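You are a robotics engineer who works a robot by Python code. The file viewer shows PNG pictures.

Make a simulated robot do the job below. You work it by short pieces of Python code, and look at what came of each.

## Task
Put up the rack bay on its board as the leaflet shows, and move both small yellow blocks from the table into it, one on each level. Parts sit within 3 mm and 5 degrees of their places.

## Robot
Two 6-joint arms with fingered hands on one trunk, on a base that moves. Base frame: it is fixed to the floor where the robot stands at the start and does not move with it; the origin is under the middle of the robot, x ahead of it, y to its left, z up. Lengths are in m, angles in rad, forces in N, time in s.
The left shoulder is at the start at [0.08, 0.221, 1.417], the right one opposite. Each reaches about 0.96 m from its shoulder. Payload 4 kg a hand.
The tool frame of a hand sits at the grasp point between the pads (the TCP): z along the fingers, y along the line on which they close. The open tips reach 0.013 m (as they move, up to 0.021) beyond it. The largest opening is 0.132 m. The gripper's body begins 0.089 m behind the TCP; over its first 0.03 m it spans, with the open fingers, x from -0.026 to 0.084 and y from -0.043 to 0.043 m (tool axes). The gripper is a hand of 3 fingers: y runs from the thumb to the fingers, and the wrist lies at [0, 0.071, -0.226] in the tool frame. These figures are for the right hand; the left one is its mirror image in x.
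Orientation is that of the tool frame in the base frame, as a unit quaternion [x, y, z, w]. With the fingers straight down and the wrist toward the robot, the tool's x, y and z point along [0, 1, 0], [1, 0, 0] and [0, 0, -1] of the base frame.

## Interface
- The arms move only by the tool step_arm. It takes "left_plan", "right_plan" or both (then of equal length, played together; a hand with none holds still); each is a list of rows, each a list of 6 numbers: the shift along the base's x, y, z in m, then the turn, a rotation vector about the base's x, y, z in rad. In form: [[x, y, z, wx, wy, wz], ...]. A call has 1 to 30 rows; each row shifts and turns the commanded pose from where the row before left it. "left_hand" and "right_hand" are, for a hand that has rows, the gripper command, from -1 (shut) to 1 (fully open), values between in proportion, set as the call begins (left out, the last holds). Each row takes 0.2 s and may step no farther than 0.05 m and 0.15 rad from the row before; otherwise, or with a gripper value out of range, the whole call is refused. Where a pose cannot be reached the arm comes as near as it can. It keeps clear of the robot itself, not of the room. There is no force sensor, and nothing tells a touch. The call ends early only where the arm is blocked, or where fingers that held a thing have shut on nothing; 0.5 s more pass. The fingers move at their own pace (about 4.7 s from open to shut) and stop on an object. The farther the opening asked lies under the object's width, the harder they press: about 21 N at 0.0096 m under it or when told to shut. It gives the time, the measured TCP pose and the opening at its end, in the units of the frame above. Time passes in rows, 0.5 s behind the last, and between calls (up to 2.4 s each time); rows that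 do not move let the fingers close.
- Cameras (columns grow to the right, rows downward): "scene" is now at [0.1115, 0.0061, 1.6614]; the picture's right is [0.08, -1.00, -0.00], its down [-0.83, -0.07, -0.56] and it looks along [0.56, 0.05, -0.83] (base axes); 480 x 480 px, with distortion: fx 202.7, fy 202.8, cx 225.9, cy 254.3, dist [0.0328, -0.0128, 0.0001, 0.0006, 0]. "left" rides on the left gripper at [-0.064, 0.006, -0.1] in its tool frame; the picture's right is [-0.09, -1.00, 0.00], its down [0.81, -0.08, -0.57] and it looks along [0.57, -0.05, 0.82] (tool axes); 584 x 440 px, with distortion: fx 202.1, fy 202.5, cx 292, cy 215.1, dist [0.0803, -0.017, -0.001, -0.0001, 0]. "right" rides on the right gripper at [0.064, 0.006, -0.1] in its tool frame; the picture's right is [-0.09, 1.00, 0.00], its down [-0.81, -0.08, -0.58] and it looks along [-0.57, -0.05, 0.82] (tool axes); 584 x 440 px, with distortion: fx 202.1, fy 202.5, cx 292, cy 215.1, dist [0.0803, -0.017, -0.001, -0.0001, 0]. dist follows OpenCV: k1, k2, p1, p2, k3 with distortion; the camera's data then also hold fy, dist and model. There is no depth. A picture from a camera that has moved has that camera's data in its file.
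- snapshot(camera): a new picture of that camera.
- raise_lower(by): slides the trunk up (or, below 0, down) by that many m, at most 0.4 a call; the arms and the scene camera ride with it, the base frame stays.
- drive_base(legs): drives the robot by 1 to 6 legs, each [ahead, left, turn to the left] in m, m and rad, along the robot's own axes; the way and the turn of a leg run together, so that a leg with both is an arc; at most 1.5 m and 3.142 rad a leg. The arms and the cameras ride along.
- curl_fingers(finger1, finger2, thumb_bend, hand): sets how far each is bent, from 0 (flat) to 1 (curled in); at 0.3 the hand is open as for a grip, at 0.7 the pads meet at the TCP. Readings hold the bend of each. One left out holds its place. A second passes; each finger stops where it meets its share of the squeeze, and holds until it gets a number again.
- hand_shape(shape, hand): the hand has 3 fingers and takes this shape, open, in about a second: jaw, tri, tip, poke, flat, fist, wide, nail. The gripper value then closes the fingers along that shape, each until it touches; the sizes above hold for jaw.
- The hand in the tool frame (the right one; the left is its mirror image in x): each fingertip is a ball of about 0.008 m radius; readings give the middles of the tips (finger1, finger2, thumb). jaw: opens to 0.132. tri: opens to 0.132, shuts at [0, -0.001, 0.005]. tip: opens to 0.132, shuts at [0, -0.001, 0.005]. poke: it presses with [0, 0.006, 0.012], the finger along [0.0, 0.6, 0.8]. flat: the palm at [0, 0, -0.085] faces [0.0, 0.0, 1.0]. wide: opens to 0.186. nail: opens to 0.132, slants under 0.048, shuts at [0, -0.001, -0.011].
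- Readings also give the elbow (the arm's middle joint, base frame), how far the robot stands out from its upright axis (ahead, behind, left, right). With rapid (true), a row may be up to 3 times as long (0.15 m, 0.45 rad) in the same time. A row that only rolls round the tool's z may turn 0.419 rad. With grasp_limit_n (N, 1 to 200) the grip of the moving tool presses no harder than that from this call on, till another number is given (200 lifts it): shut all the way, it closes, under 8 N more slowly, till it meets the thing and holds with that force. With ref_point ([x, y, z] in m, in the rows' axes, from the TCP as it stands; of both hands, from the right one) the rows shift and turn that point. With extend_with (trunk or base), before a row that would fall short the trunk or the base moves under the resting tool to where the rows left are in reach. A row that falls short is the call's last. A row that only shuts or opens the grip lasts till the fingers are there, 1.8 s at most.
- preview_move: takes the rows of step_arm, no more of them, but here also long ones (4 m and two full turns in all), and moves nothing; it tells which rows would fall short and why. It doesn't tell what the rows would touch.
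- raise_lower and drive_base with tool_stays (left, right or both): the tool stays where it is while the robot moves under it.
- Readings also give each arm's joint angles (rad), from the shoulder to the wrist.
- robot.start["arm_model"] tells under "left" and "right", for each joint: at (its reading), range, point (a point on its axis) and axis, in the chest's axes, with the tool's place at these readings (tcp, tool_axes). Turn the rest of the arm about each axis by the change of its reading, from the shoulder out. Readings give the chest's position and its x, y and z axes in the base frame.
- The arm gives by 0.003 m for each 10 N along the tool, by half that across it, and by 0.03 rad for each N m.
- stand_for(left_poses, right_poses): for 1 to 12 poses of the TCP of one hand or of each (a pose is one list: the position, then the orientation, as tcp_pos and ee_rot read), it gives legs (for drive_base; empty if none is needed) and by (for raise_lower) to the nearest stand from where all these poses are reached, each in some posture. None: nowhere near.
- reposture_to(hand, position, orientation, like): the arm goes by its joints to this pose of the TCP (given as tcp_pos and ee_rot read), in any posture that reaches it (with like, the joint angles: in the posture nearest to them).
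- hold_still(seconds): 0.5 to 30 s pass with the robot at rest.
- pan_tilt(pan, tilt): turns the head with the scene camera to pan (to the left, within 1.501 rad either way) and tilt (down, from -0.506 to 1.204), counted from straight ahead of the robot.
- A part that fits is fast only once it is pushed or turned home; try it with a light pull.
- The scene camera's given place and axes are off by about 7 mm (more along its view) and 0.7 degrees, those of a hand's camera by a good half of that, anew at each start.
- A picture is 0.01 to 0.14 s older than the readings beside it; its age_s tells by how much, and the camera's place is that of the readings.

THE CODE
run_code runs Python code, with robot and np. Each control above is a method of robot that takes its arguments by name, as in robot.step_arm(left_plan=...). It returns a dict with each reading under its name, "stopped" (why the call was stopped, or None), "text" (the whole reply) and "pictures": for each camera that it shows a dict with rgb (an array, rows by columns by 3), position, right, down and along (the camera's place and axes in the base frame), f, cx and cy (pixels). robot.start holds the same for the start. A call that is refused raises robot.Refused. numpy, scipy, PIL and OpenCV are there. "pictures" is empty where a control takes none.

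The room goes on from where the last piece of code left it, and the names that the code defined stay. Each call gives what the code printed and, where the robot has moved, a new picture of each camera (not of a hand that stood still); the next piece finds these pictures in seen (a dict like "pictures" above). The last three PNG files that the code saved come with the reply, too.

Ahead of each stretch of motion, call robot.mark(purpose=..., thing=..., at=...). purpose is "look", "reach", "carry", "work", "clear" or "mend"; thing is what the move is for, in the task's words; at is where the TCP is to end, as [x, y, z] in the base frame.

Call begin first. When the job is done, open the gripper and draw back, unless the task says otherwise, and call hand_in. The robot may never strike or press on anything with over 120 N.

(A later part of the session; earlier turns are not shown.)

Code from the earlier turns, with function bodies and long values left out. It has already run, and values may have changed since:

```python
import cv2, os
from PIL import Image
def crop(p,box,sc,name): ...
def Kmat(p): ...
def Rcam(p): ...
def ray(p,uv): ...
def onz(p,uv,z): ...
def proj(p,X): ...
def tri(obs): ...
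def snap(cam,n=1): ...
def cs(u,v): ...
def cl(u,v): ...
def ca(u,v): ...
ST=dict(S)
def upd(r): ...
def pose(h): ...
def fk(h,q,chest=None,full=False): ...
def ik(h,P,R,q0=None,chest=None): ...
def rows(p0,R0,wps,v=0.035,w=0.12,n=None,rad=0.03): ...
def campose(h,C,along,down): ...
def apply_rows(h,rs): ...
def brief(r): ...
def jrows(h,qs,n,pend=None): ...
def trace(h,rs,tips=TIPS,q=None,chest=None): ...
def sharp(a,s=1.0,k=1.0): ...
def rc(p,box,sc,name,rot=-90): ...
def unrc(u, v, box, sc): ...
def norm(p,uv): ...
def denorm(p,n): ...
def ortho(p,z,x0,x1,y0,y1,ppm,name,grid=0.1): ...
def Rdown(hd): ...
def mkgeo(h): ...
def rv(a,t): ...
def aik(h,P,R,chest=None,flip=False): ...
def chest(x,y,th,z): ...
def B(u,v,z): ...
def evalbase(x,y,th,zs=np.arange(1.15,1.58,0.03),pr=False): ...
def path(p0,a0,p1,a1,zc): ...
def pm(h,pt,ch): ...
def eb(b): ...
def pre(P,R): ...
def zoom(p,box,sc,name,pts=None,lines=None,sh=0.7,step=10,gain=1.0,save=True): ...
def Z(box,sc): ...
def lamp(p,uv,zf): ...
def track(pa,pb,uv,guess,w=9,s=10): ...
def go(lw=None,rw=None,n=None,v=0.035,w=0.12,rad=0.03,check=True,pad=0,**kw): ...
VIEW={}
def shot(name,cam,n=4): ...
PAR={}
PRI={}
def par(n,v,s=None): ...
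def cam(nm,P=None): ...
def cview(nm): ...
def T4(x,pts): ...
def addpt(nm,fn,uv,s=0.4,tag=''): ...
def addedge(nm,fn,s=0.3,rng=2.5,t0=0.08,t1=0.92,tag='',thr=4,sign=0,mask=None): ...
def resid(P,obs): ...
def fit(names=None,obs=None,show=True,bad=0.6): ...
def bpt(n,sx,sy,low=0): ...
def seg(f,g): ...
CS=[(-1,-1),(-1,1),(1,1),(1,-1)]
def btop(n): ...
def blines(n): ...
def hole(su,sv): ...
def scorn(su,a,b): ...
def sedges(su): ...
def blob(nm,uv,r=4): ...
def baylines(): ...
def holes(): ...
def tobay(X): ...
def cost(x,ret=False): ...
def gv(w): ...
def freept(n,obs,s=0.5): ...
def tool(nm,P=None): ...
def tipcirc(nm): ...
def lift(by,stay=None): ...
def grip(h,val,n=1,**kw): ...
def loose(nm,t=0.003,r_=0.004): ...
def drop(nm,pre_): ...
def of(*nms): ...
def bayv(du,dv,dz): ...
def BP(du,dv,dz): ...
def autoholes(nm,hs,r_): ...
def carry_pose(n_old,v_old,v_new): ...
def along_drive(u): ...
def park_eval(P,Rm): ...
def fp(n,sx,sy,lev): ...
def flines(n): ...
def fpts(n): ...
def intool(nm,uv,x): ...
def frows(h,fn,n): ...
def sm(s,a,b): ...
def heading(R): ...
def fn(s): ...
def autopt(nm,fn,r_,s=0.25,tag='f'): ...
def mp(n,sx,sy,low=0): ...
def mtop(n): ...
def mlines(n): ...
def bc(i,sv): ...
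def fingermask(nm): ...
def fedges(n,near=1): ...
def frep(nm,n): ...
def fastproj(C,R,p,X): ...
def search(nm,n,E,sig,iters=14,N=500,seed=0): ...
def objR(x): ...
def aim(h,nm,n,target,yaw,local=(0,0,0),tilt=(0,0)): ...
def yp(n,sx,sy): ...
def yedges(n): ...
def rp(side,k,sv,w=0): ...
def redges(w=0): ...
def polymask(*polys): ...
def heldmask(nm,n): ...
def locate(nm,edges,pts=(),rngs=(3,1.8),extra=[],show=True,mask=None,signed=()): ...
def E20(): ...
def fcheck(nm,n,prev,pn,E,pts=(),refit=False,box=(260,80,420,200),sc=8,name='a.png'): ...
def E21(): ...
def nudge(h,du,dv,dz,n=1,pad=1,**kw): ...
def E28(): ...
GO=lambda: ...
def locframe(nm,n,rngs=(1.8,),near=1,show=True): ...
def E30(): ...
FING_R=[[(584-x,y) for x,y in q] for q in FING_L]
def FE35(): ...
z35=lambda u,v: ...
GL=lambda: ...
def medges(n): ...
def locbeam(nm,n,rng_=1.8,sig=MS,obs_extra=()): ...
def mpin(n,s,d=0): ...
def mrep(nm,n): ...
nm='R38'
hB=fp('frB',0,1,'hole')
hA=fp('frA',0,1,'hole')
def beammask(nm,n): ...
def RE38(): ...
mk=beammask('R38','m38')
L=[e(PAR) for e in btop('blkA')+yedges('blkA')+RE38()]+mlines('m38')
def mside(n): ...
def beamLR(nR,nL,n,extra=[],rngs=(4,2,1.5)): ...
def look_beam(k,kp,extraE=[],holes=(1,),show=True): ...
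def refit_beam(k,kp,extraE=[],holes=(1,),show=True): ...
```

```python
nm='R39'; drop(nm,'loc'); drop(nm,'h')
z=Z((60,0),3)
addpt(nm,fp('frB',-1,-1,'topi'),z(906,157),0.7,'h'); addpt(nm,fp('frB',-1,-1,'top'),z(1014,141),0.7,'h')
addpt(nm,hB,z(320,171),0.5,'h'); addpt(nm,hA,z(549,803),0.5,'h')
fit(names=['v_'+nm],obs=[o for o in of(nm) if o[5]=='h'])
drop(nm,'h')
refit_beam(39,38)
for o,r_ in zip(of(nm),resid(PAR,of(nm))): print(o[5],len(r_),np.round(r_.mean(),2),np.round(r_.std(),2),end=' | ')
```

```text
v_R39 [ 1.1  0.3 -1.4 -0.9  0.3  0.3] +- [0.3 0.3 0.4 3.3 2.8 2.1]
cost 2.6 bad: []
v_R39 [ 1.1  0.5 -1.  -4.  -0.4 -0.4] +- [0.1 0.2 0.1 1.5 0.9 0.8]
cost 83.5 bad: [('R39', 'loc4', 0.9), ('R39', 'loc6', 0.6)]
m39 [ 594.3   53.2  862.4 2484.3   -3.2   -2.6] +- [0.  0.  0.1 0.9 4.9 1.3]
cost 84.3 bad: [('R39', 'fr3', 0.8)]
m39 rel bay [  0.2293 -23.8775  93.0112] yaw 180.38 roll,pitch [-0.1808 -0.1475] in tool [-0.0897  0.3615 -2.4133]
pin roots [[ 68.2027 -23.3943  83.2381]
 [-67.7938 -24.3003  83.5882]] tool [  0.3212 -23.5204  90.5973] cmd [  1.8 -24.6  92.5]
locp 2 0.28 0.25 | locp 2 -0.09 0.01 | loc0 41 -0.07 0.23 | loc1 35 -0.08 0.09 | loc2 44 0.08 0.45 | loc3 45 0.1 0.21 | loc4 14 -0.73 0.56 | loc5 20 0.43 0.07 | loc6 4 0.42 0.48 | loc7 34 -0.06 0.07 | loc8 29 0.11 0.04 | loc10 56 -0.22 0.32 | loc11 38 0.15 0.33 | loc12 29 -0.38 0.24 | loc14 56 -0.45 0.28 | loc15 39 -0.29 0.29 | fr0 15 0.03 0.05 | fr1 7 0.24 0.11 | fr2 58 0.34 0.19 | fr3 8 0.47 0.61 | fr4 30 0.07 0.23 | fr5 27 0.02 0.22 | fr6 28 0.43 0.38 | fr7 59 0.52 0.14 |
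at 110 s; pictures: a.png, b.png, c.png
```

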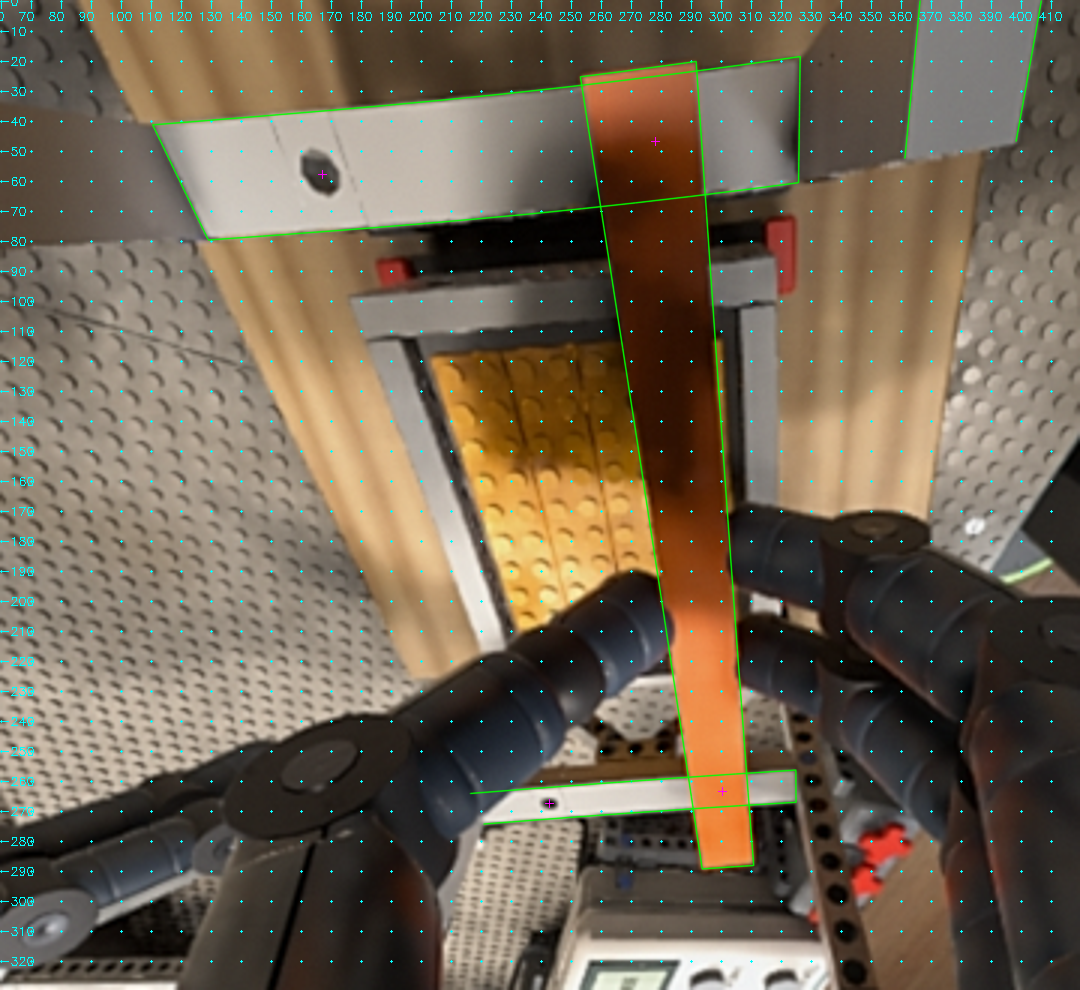

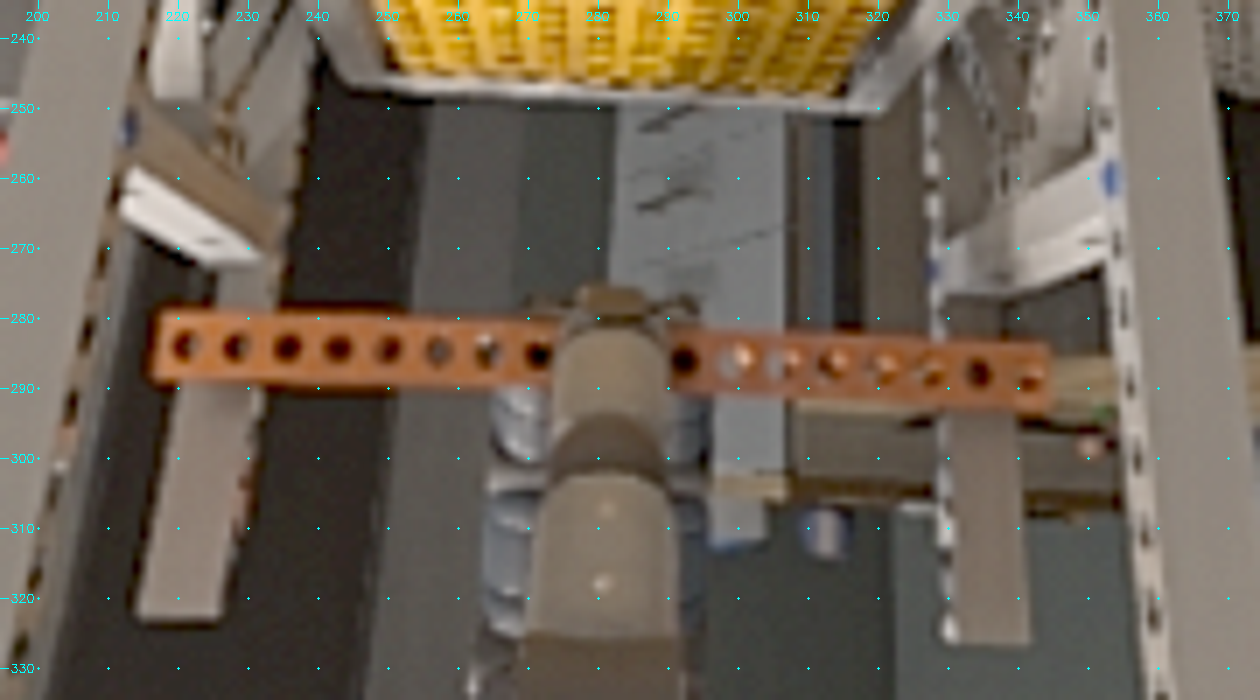

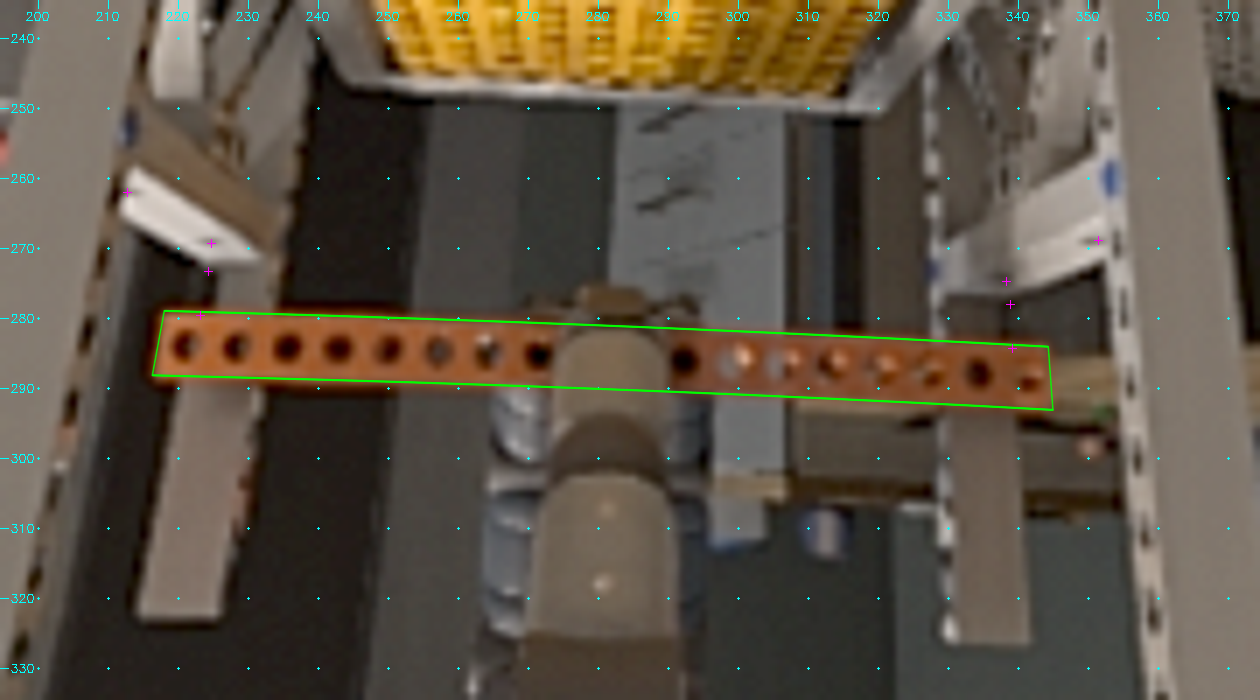

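```python
def look_beam(k,kp,extraE=[],holes=(1,),show=True):
    nR,nL,n='R%d'%k,'L%d'%k,'m%d'%k
    shot(nR,'right'); shot(nL,'left'); loose(nR); cam(nL); PAR['v_'+nL]=PAR['v_L35'].copy(); PAR['v_'+nR]=PAR['v_R%d'%kp].copy()
    coarse(nR,k,kp)
    refit_beam(k,kp,extraE,holes,show)
def coarse(nR,k,kp,E=None,mask=None,sig=0.002):
    # search the camera shift on edge strength
    if mask is None:
        n='m%d'%k; PAR[n]=carry_pose('m%d'%kp,'R%d'%kp,nR); mask=beammask(nR,n)
    E=RE38()+btop('blkA')+yedges('blkA') if E is None else E
    p=VIEW[nR]; PAR['v_'+nR][3:]=0; C,R=cam(nR)
    X=np.array([np.linspace(*(lambda s:(s[0]+(s[1]-s[0])*.1,s[0]+(s[1]-s[0])*.9))(e(PAR)),12) for e in E]); sh=X.shape
    uv=fastproj(C,R,p,X.reshape(-1,3)).reshape(sh[0],12,2); tg=np.gradient(uv,axis=1); tg/=np.linalg.norm(tg,axis=2,keepdims=True); nr=np.stack([-tg[...,1],tg[...,0]],-1).reshape(-1,2)
    uv=uv.reshape(-1,2); ok=mask(uv)&(uv[:,0]>8)&(uv[:,0]<575)&(uv[:,1]>8)&(uv[:,1]<430); X=X.reshape(-1,3)[ok]; nr=nr[ok]
    rg_=np.random.default_rng(0); pop=rg_.normal(size=(3000,3))*sig
    for it in range(10):
        s=2.0 if it<3 else 1.2 if it<7 else 0.7; g=cv2.GaussianBlur(p['rgb'].astype(np.float32),(0,0),s); gx=cv2.Sobel(g,-1,1,0)/8; gy=cv2.Sobel(g,-1,0,1)/8
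        uv=fastproj(C,R,p,X[None]-pop[:,None]).astype(np.float32)
        G=np.linalg.norm(cv2.remap(gx,uv[...,0],uv[...,1],1)*nr[:,:1]+cv2.remap(gy,uv[...,0],uv[...,1],1)*nr[:,1:],axis=2)
        sc_=np.sqrt(np.minimum(G*np.hypot(s,.8),40)).mean(1); o=np.argsort(-sc_); el=pop[o[:25]]
        pop=np.vstack([el,el[rg_.integers(0,25,400)]+rg_.multivariate_normal(np.zeros(3),np.cov(el.T)*0.4+np.eye(3)*(0.03*sig)**2,400)])
    PAR['v_'+nR][:3]+=el[0]; print('coarse',PAR['v_'+nR][:3]*1000,sc_[o[0]])
nudge('right',-0.2,0,-8.5,n=3,pad=1)
look_beam(40,39)
```

```text
t 111.1 stopped: None
left [0.6807, 0.1644, 0.8236] [-0.421, 0.864, -0.123, -0.246] w 0.1303 q [0.34, 0.161, 0.0, 1.103, 0.841, -1.527, 1.965]
right [0.5942, 0.0524, 0.8556] [0.945, -0.326, -0.001, -0.001] w 0.011 q [-1.054, -0.045, 0.0, 1.552, -0.305, -0.862, -2.655]
chest [0.3183, -0.1492, 1.5181] base [0.3157, -0.1493, 0.224]
coarse [ 1.7049  1.2701 -1.6988] 5.470589465195736
v_R40 [ 1.7  1.5 -1.7 -2.4  0.1 -0.2] +- [0.1 0.2 0.1 1.3 0.8 0.8]
cost 79.3 bad: [('R40', 'loc4', 0.8), ('R40', 'loc9', 0.6)]
m40 [ 594.    52.9  857.4 2483.7   -3.2    4. ] +- [0.  0.  0.1 0.9 4.9 1.3]
cost 85.5 bad: [('R40', 'fr2', 0.6), ('R40', 'fr3', 1.1)]
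m40 rel bay [  0.1212 -24.3304  88.0269] yaw 180.35 roll,pitch [-0.1828  0.2292] in tool [-0.0365  0.6132 -2.9005]
pin roots [[ 68.1576 -23.887   78.7009]
 [-67.8388 -24.7121  78.1569]] tool [  0.1619 -23.7181  85.1262] cmd [  1.6 -24.6  84. ]
at 111 s; pictures: scene, right, a.png, b.png, c.png
```

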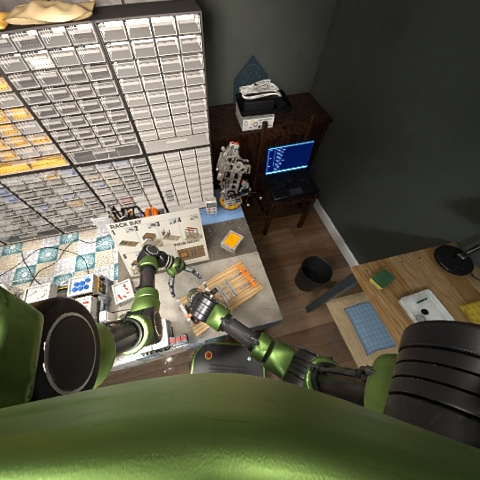

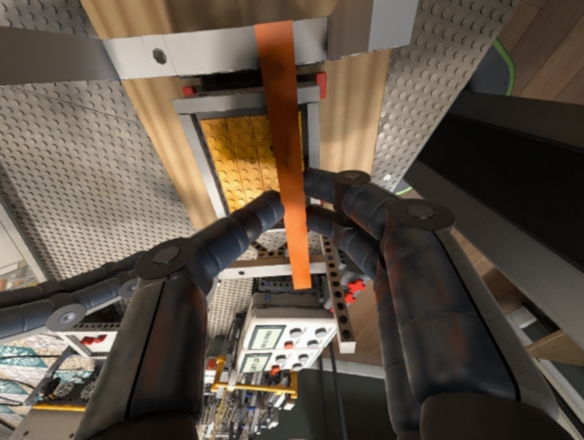

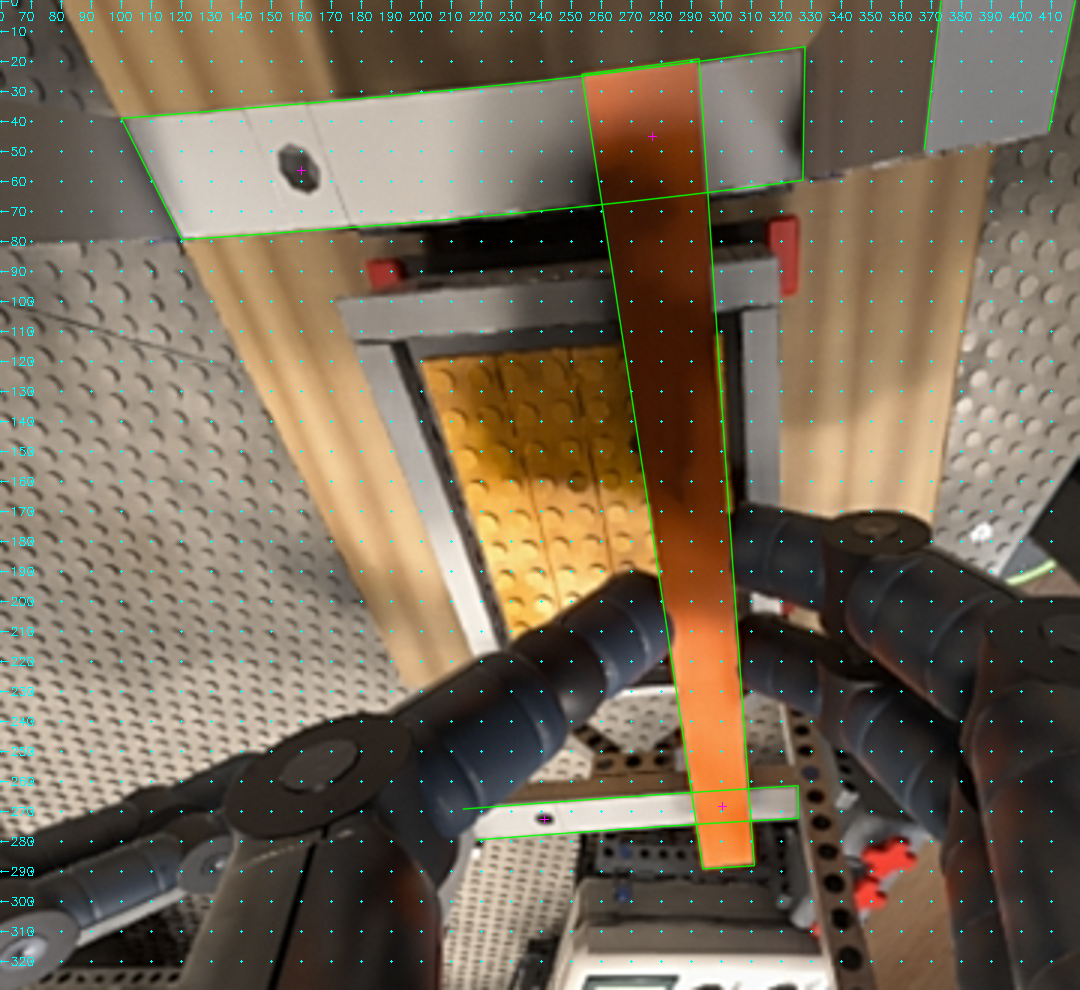

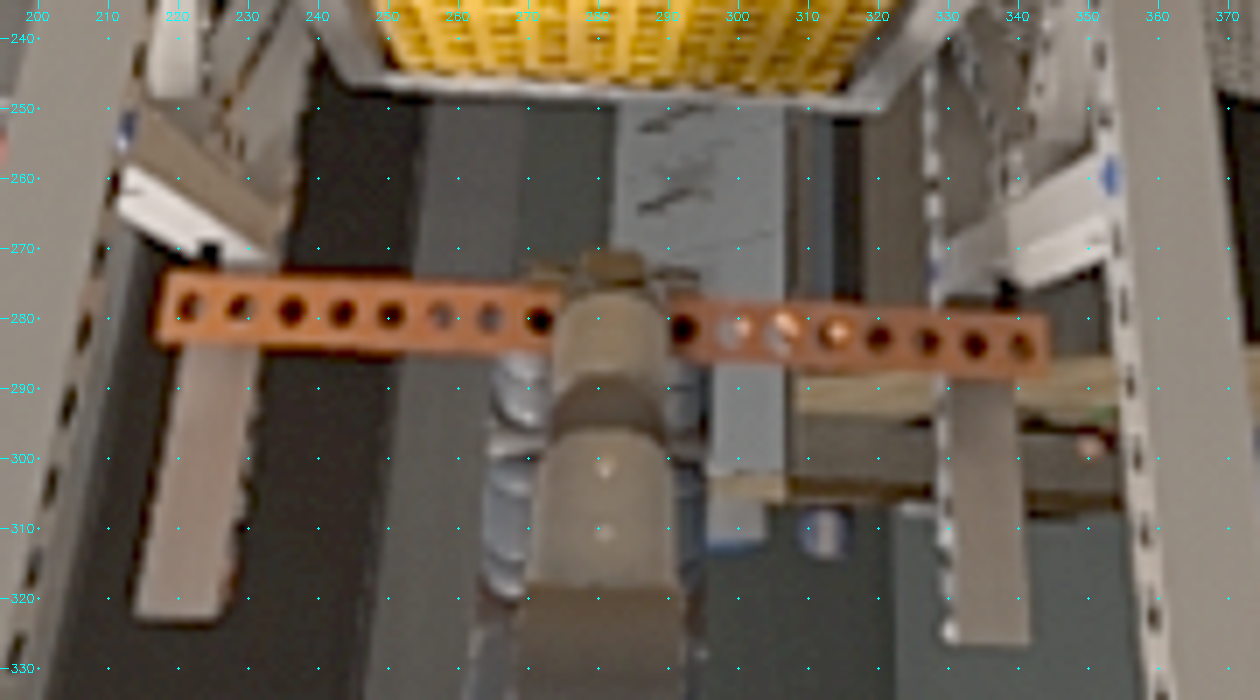

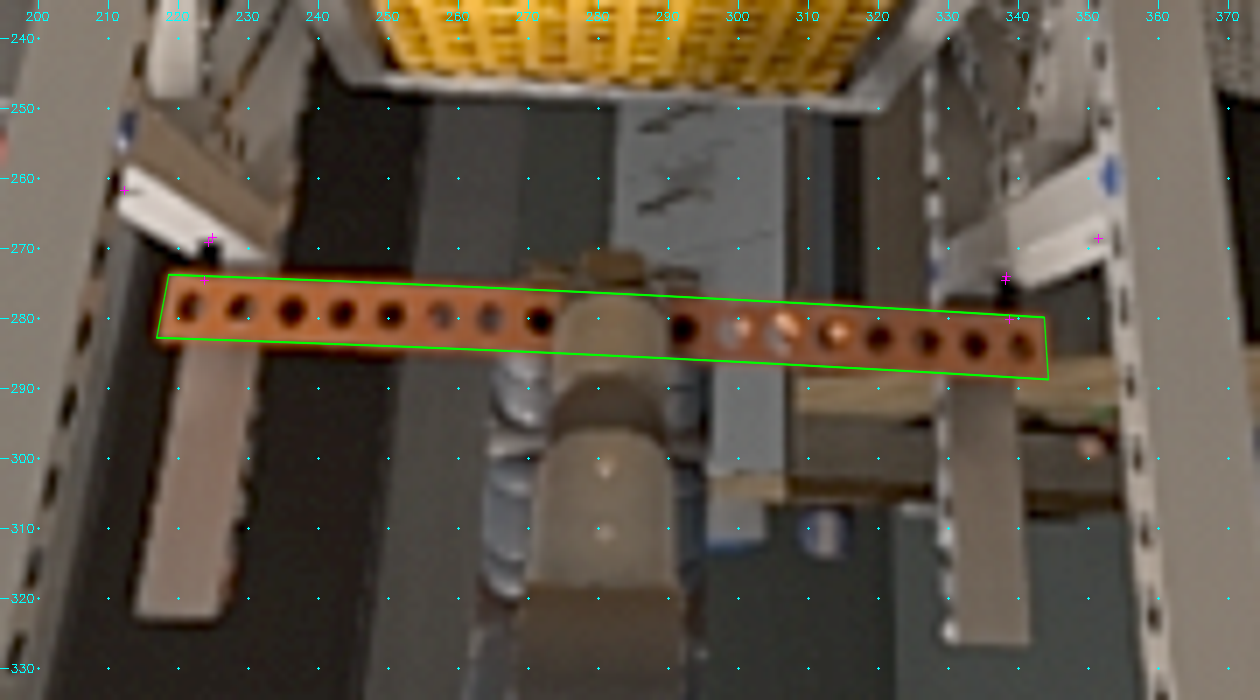

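```python
robot.mark(purpose='work',thing='orange beam (first)',at=BP(0,-24,79).tolist())
nudge('right',0,0.2,-4,n=3,pad=1)
look_beam(41,40)
print(ST['right_fingertips'])
```

```text
t 112.0 stopped: None
left [0.6802, 0.1637, 0.8211] [-0.421, 0.864, -0.123, -0.246] w 0.1303 q [0.34, 0.162, 0.0, 1.1, 0.841, -1.525, 1.965]
right [0.5922, 0.0512, 0.8545] [0.945, -0.326, -0.002, -0.001] w 0.011 q [-1.051, -0.045, 0.0, 1.546, -0.304, -0.857, -2.655]
chest [0.3184, -0.1517, 1.5172] base [0.3156, -0.1493, 0.224]
coarse [ 1.7097  0.7599 -1.7507] 5.419617851907168
v_R41 [ 1.4  1.  -1.8 -1.7 -1.9  0.2] +- [0.1 0.2 0.1 1.3 0.8 0.8]
cost 73.5 bad: [('R41', 'loc4', 0.7)]
m41 [ 593.9   52.7  857.4 2483.7   -3.     3.7] +- [0.  0.  0.1 0.9 4.9 1.3]
cost 109.5 bad: [('R41', 'fr2', 0.8), ('R41', 'fr3', 0.9), ('L41', 'fr8', 1.1), ('L41', 'fr9', 0.8)]
m41 rel bay [  0.1513 -24.5377  88.0295] yaw 180.35 roll,pitch [-0.1745  0.2136] in tool [-0.1731  0.8267 -3.6227]
pin roots [[ 68.1852 -24.0984  78.685 ]
 [-67.8114 -24.9181  78.1781]] tool [  0.3195 -23.7048  84.408 ] cmd [  1.6 -24.4  80. ]
[[0.0119, 0.0114, 0.0049], [-0.0124, 0.0109, 0.0055], [0.0004, -0.0125, 0.0034]]
at 112 s; pictures: scene, a.png, b.png, c.png
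```

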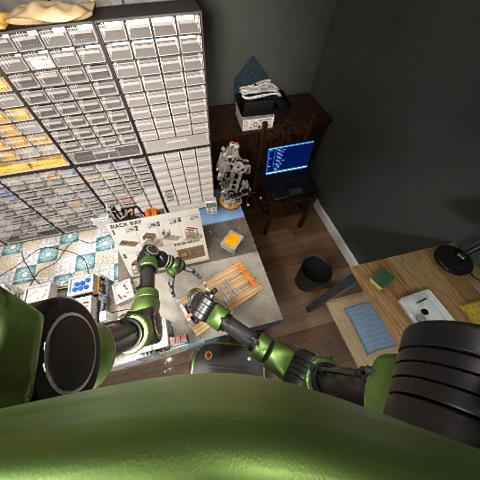

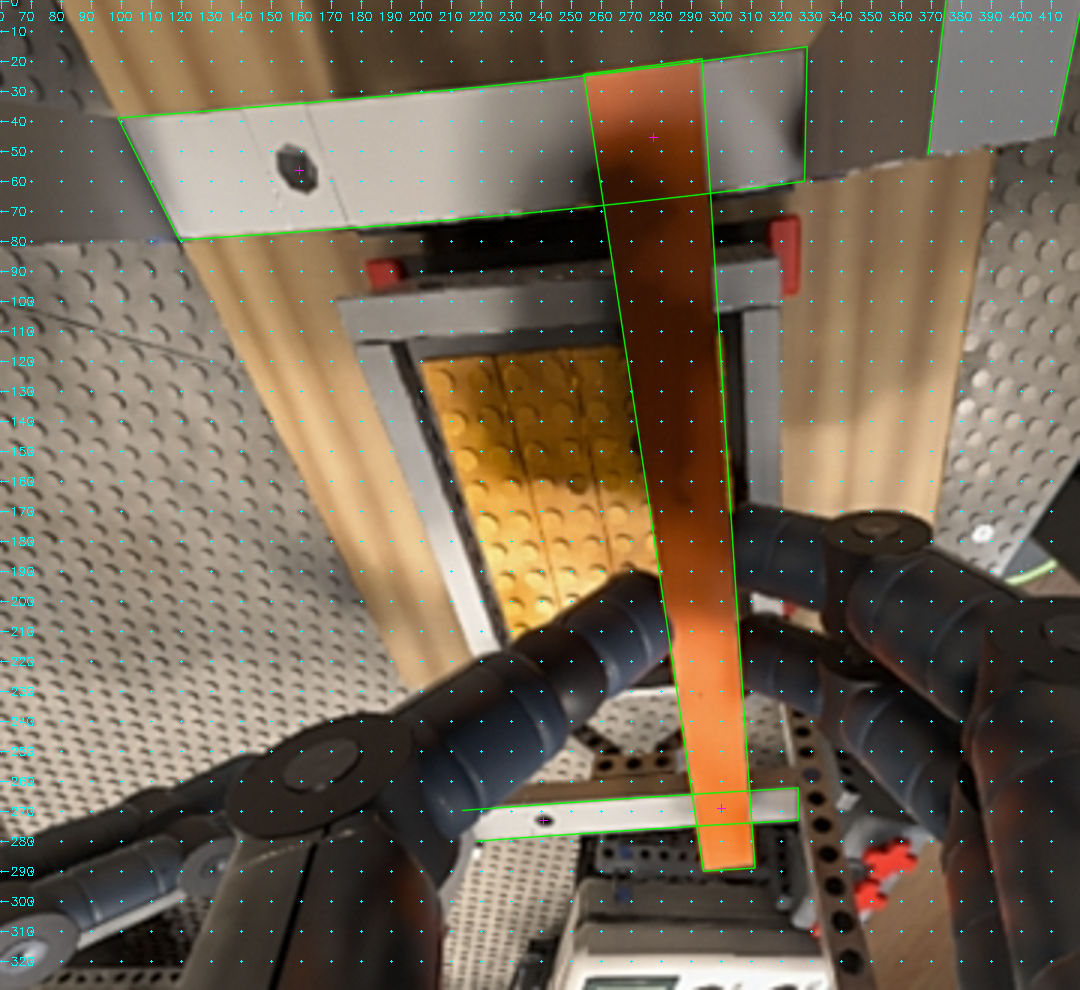

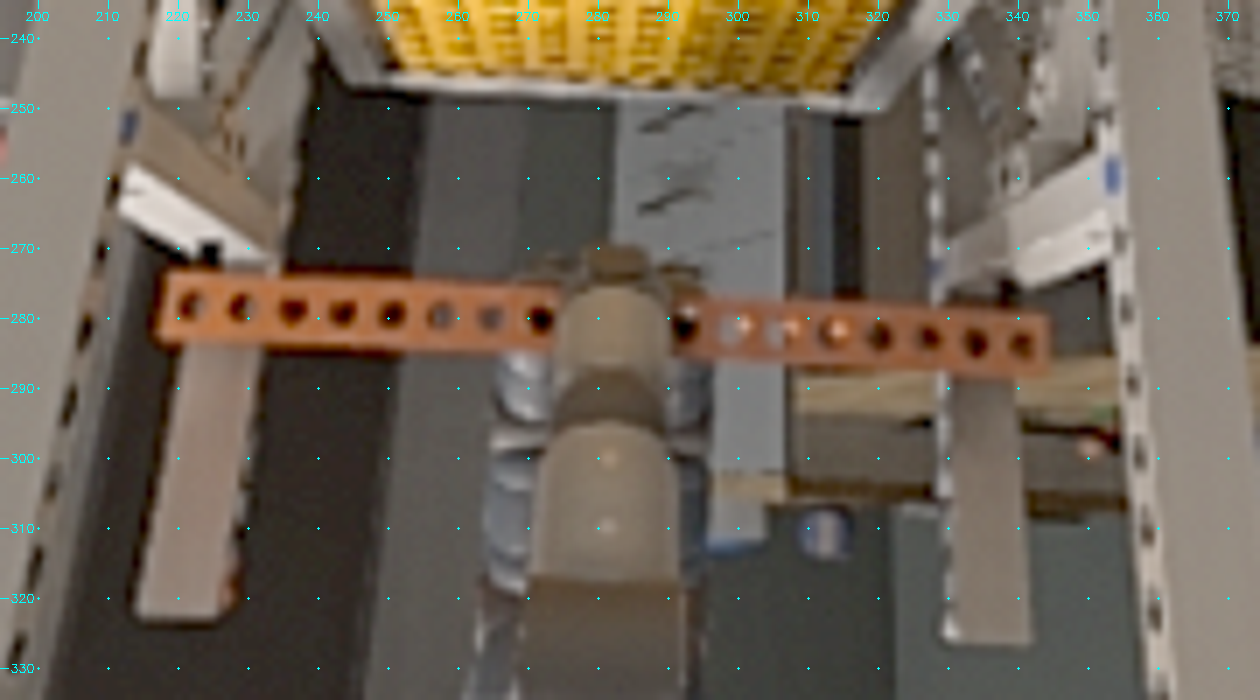

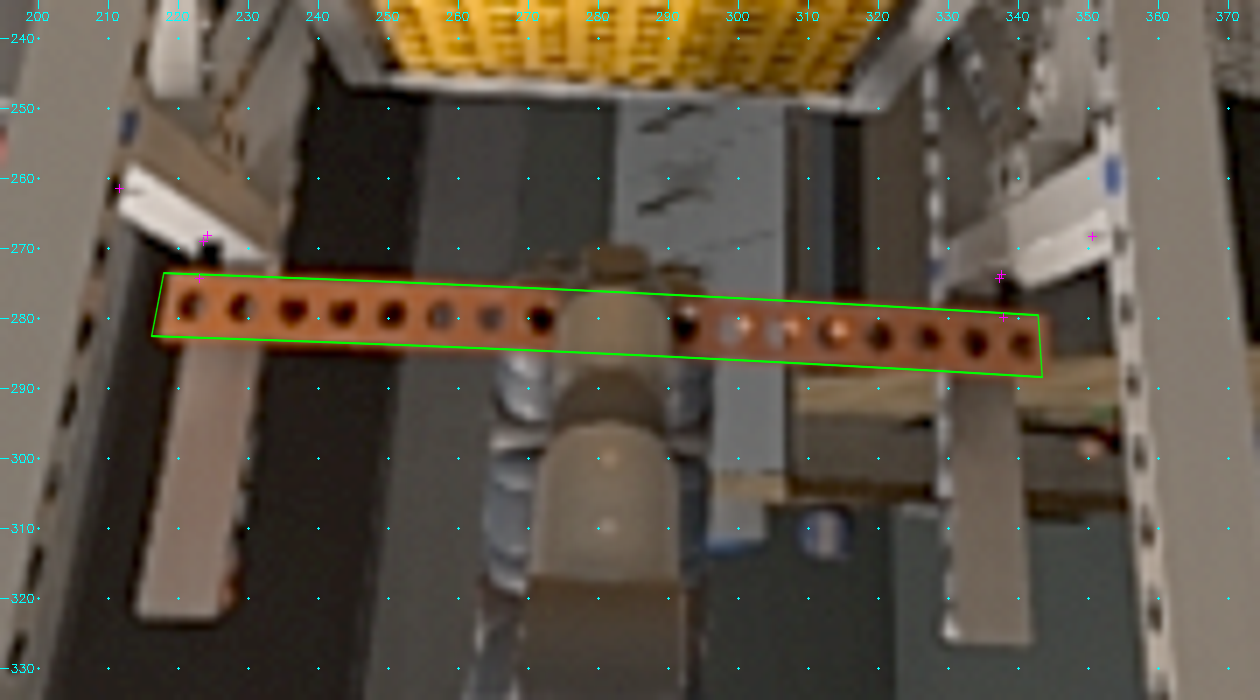

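```python
print([k for k in VIEW])
print('Lcam',tobay(cam('L41')[0]),'Rcam',tobay(cam('R41')[0]))
shot('R41b','right',12); shot('L41b','left',12)
ims=[]
for nm in ['R37','R38','R39','R40','R41b']:
    a=VIEW[nm]['rgb']
    A=np.array(Image.fromarray(a[12:36,246:300]).resize((54*8,24*8),Image.BICUBIC)); B=np.array(Image.fromarray(a[283:295,288:316]).resize((28*16,12*16),Image.BICUBIC))
    ims.append(np.hstack([A,B]))
Image.fromarray(np.vstack(ims)).save('a.png')
ims=[]
for nm in ['L38','L39','L41b']:
    a=(np.clip(VIEW[nm]['rgb']/255.*1.3,0,1)**0.7*255).astype(np.uint8)
    A=np.array(Image.fromarray(a[262:302,208:268]).resize((600,400),Image.BICUBIC)); B=np.array(Image.fromarray(a[266:306,290:350]).resize((600,400),Image.BICUBIC))
    ims.append(np.hstack([A,B]))
Image.fromarray(np.vstack(ims)).save('b.png')
```

```text
['L0', 'L2', 'L4', 'L5', 'L6', 'R0', 'R2', 'R4', 'R6', 'L7', 'R7', 'L8', 'R8', 'L1', 'L9', 'L10', 'L11', 'R11', 'L12', 'L13', 'L14', 'R14', 'L15', 'R15', 'L16', 'L17', 'L18', 'L19', 'R19', 'L20', 'L21', 'L22', 'L23', 'L24', 'L25', 'L26', 'L27', 'L28', 'L29', 'L30', 'L31', 'L32', 'L33', 'L34', 'L35', 'R35', 'R36', 'L36', 'R37', 'R38', 'L38', 'R39', 'L39', 'R40', 'L40', 'R41', 'L41']
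Lcam [ -3.7963 227.4912 106.5441] Rcam [ 60.4637 -28.8454 180.2748]
at 112 s; pictures: a.png, b.png
```

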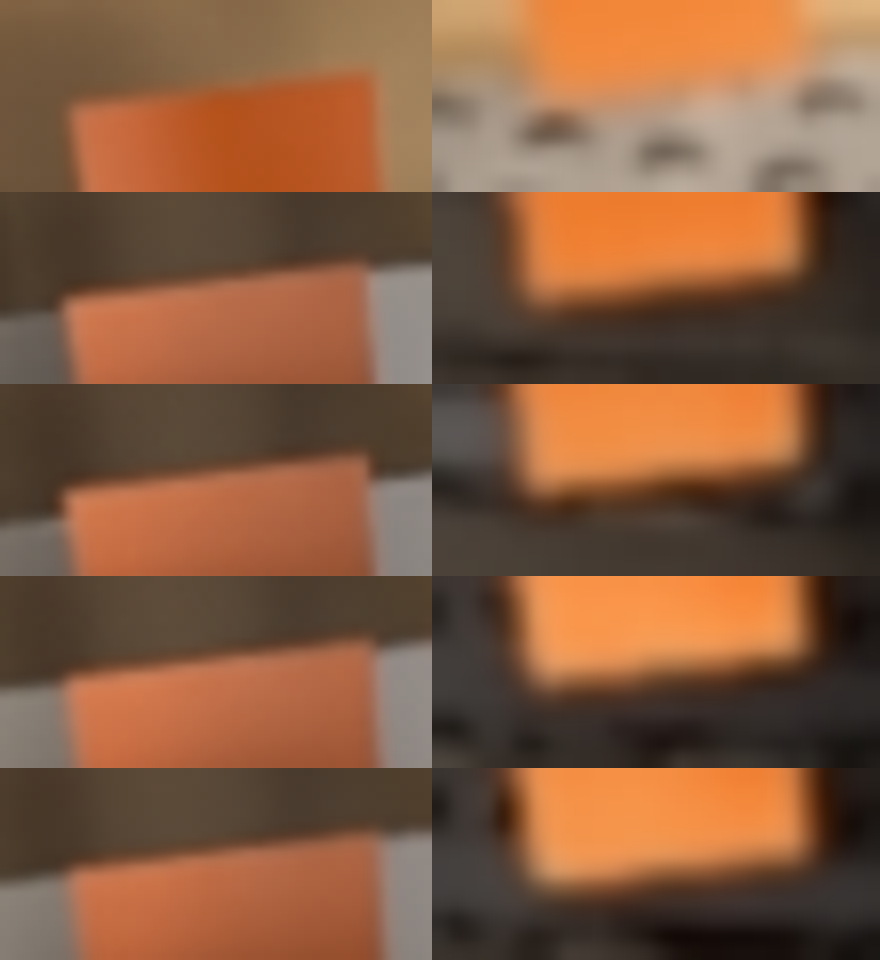

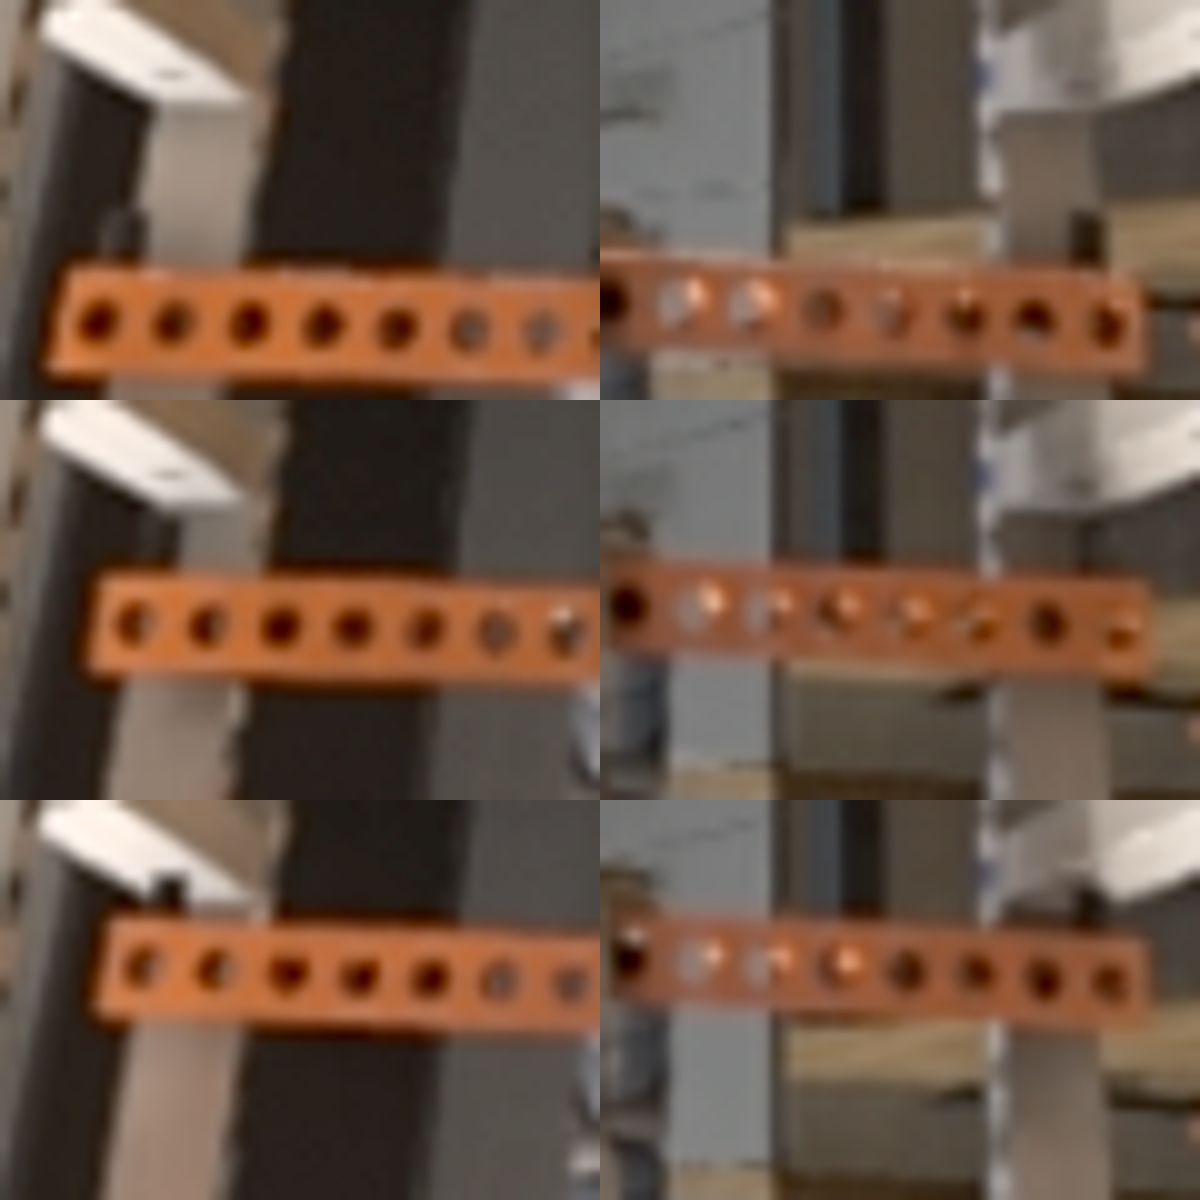

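```python
def endroll(nm,n,rgb=None):
    p=cview(nm); a=(VIEW[nm]['rgb'] if rgb is None else rgb).astype(float)@[.299,.587,.114]
    s=1 if np.cos(PAR[n][3]-PAR['bay'][3])<0 else -1
    q=proj(p,np.array([mp(n,s,-1)(PAR),mp(n,s,1)(PAR)])); x0,x1=sorted(q[:,0]); xs=np.arange(int(np.ceil(x0+1.5)),int(x1-1.5)+1); ys=[]
    for x in xs:
        y0=np.interp(x,np.sort(q[:,0]),q[np.argsort(q[:,0]),1]); yy=np.arange(int(y0)-3,int(y0)+5); c=a[yy,x]; g=np.clip(-np.diff(c),0,None); g=np.clip(g-0.15*g.max(),0,None); ys.append((yy[:-1]+.5)@g/g.sum())
    k=np.polyfit(xs,ys,1)[0]; ks=[]
    for ro in (-6,0,6):
        P=dict(PAR); P[n]=PAR[n].copy(); P[n][4]=np.radians(ro); q=proj(p,np.array([mp(n,s,-1)(P),mp(n,s,1)(P)])); ks.append((q[1,1]-q[0,1])/(q[1,0]-q[0,0]))
    ro=np.polyval(np.polyfit(ks,[-6,0,6],1),k); print(nm,'slope %.4f'%k,np.round(ks,4),'roll %.1f'%ro,np.round(np.array(ys)-np.polyval(np.polyfit(xs,ys,1),xs),2)); return ro
for k in (38,39,40,41): endroll('R%d'%k,'m%d'%k)
endroll('R41','m41',VIEW['R41b']['rgb'])
# rung A edge slope check as a reference
for nm in ['R40','R41']:
  for o,r_ in zip(of(nm),resid(PAR,of(nm))):
    if o[5] in('loc0','loc1'): print(nm,o[5],np.round(r_[::3],2))
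# hole size
a=VIEW['R41b']['rgb']; Image.fromarray(a[36:80,130:190]).resize((60*16,44*16),Image.BICUBIC).save('a.png')
th=np.linspace(0,2*np.pi,25); L=[]
for r_ in (0.0012,0.0015,0.002):
    Q=hB(PAR)+r_*np.c_[np.cos(th),np.sin(th),0*th]; L+=[(Q[i],Q[i+1]) for i in range(24)]
zoom(cview('R41'),(130,36,190,80),16,'b.png',lines=L);
```

```text
R38 slope -0.1195 [-0.1584 -0.0649  0.0277] roll -3.5 [ 0.03  0.07 -0.05 -0.02 -0.   -0.03 -0.07 -0.05  0.02  0.07  0.09 -0.06
 -0.03  0.03]
R39 slope -0.0928 [-0.1565 -0.0626  0.0303] roll -1.9 [ 0.08  0.05  0.04  0.04  0.02 -0.07 -0.21 -0.15 -0.08  0.05  0.13  0.
  0.07  0.02]
R40 slope -0.1122 [-0.1546 -0.0605  0.0326] roll -3.3 [-0.13 -0.14 -0.1   0.08  0.13  0.06  0.07  0.17  0.15  0.04 -0.   -0.13
 -0.14 -0.06]
R41 slope -0.0649 [-0.1522 -0.0577  0.0359] roll -0.4 [-0.04 -0.04 -0.09 -0.04 -0.09 -0.13  0.07  0.17  0.2   0.23  0.16  0.12
  0.03 -0.55]
R41 slope -0.0639 [-0.1522 -0.0577  0.0359] roll -0.4 [-0.03 -0.06 -0.07 -0.04 -0.08 -0.14  0.07  0.17  0.22  0.21  0.15  0.14
  0.04 -0.57]
R40 loc0 [-0.21  0.08 -0.07 -0.2   0.28 -0.17  0.17  0.19  0.27  0.07  0.24  0.14
  0.02  0.18  0.14]
R40 loc1 [-0.17 -0.11 -0.12  0.    0.04 -0.02 -0.01 -0.06  0.05  0.16 -0.11  0.04
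  0.23]
R41 loc0 [-0.3   0.01  0.18 -0.32  0.14  0.08  0.27  0.15  0.22  0.29  0.26  0.14
  0.31  0.28  0.11]
R41 loc1 [-0.14 -0.12 -0.09 -0.1  -0.05 -0.06 -0.02 -0.02  0.07 -0.11  0.06  0.19
  0.19]
at 112 s; pictures: a.png, b.png
```

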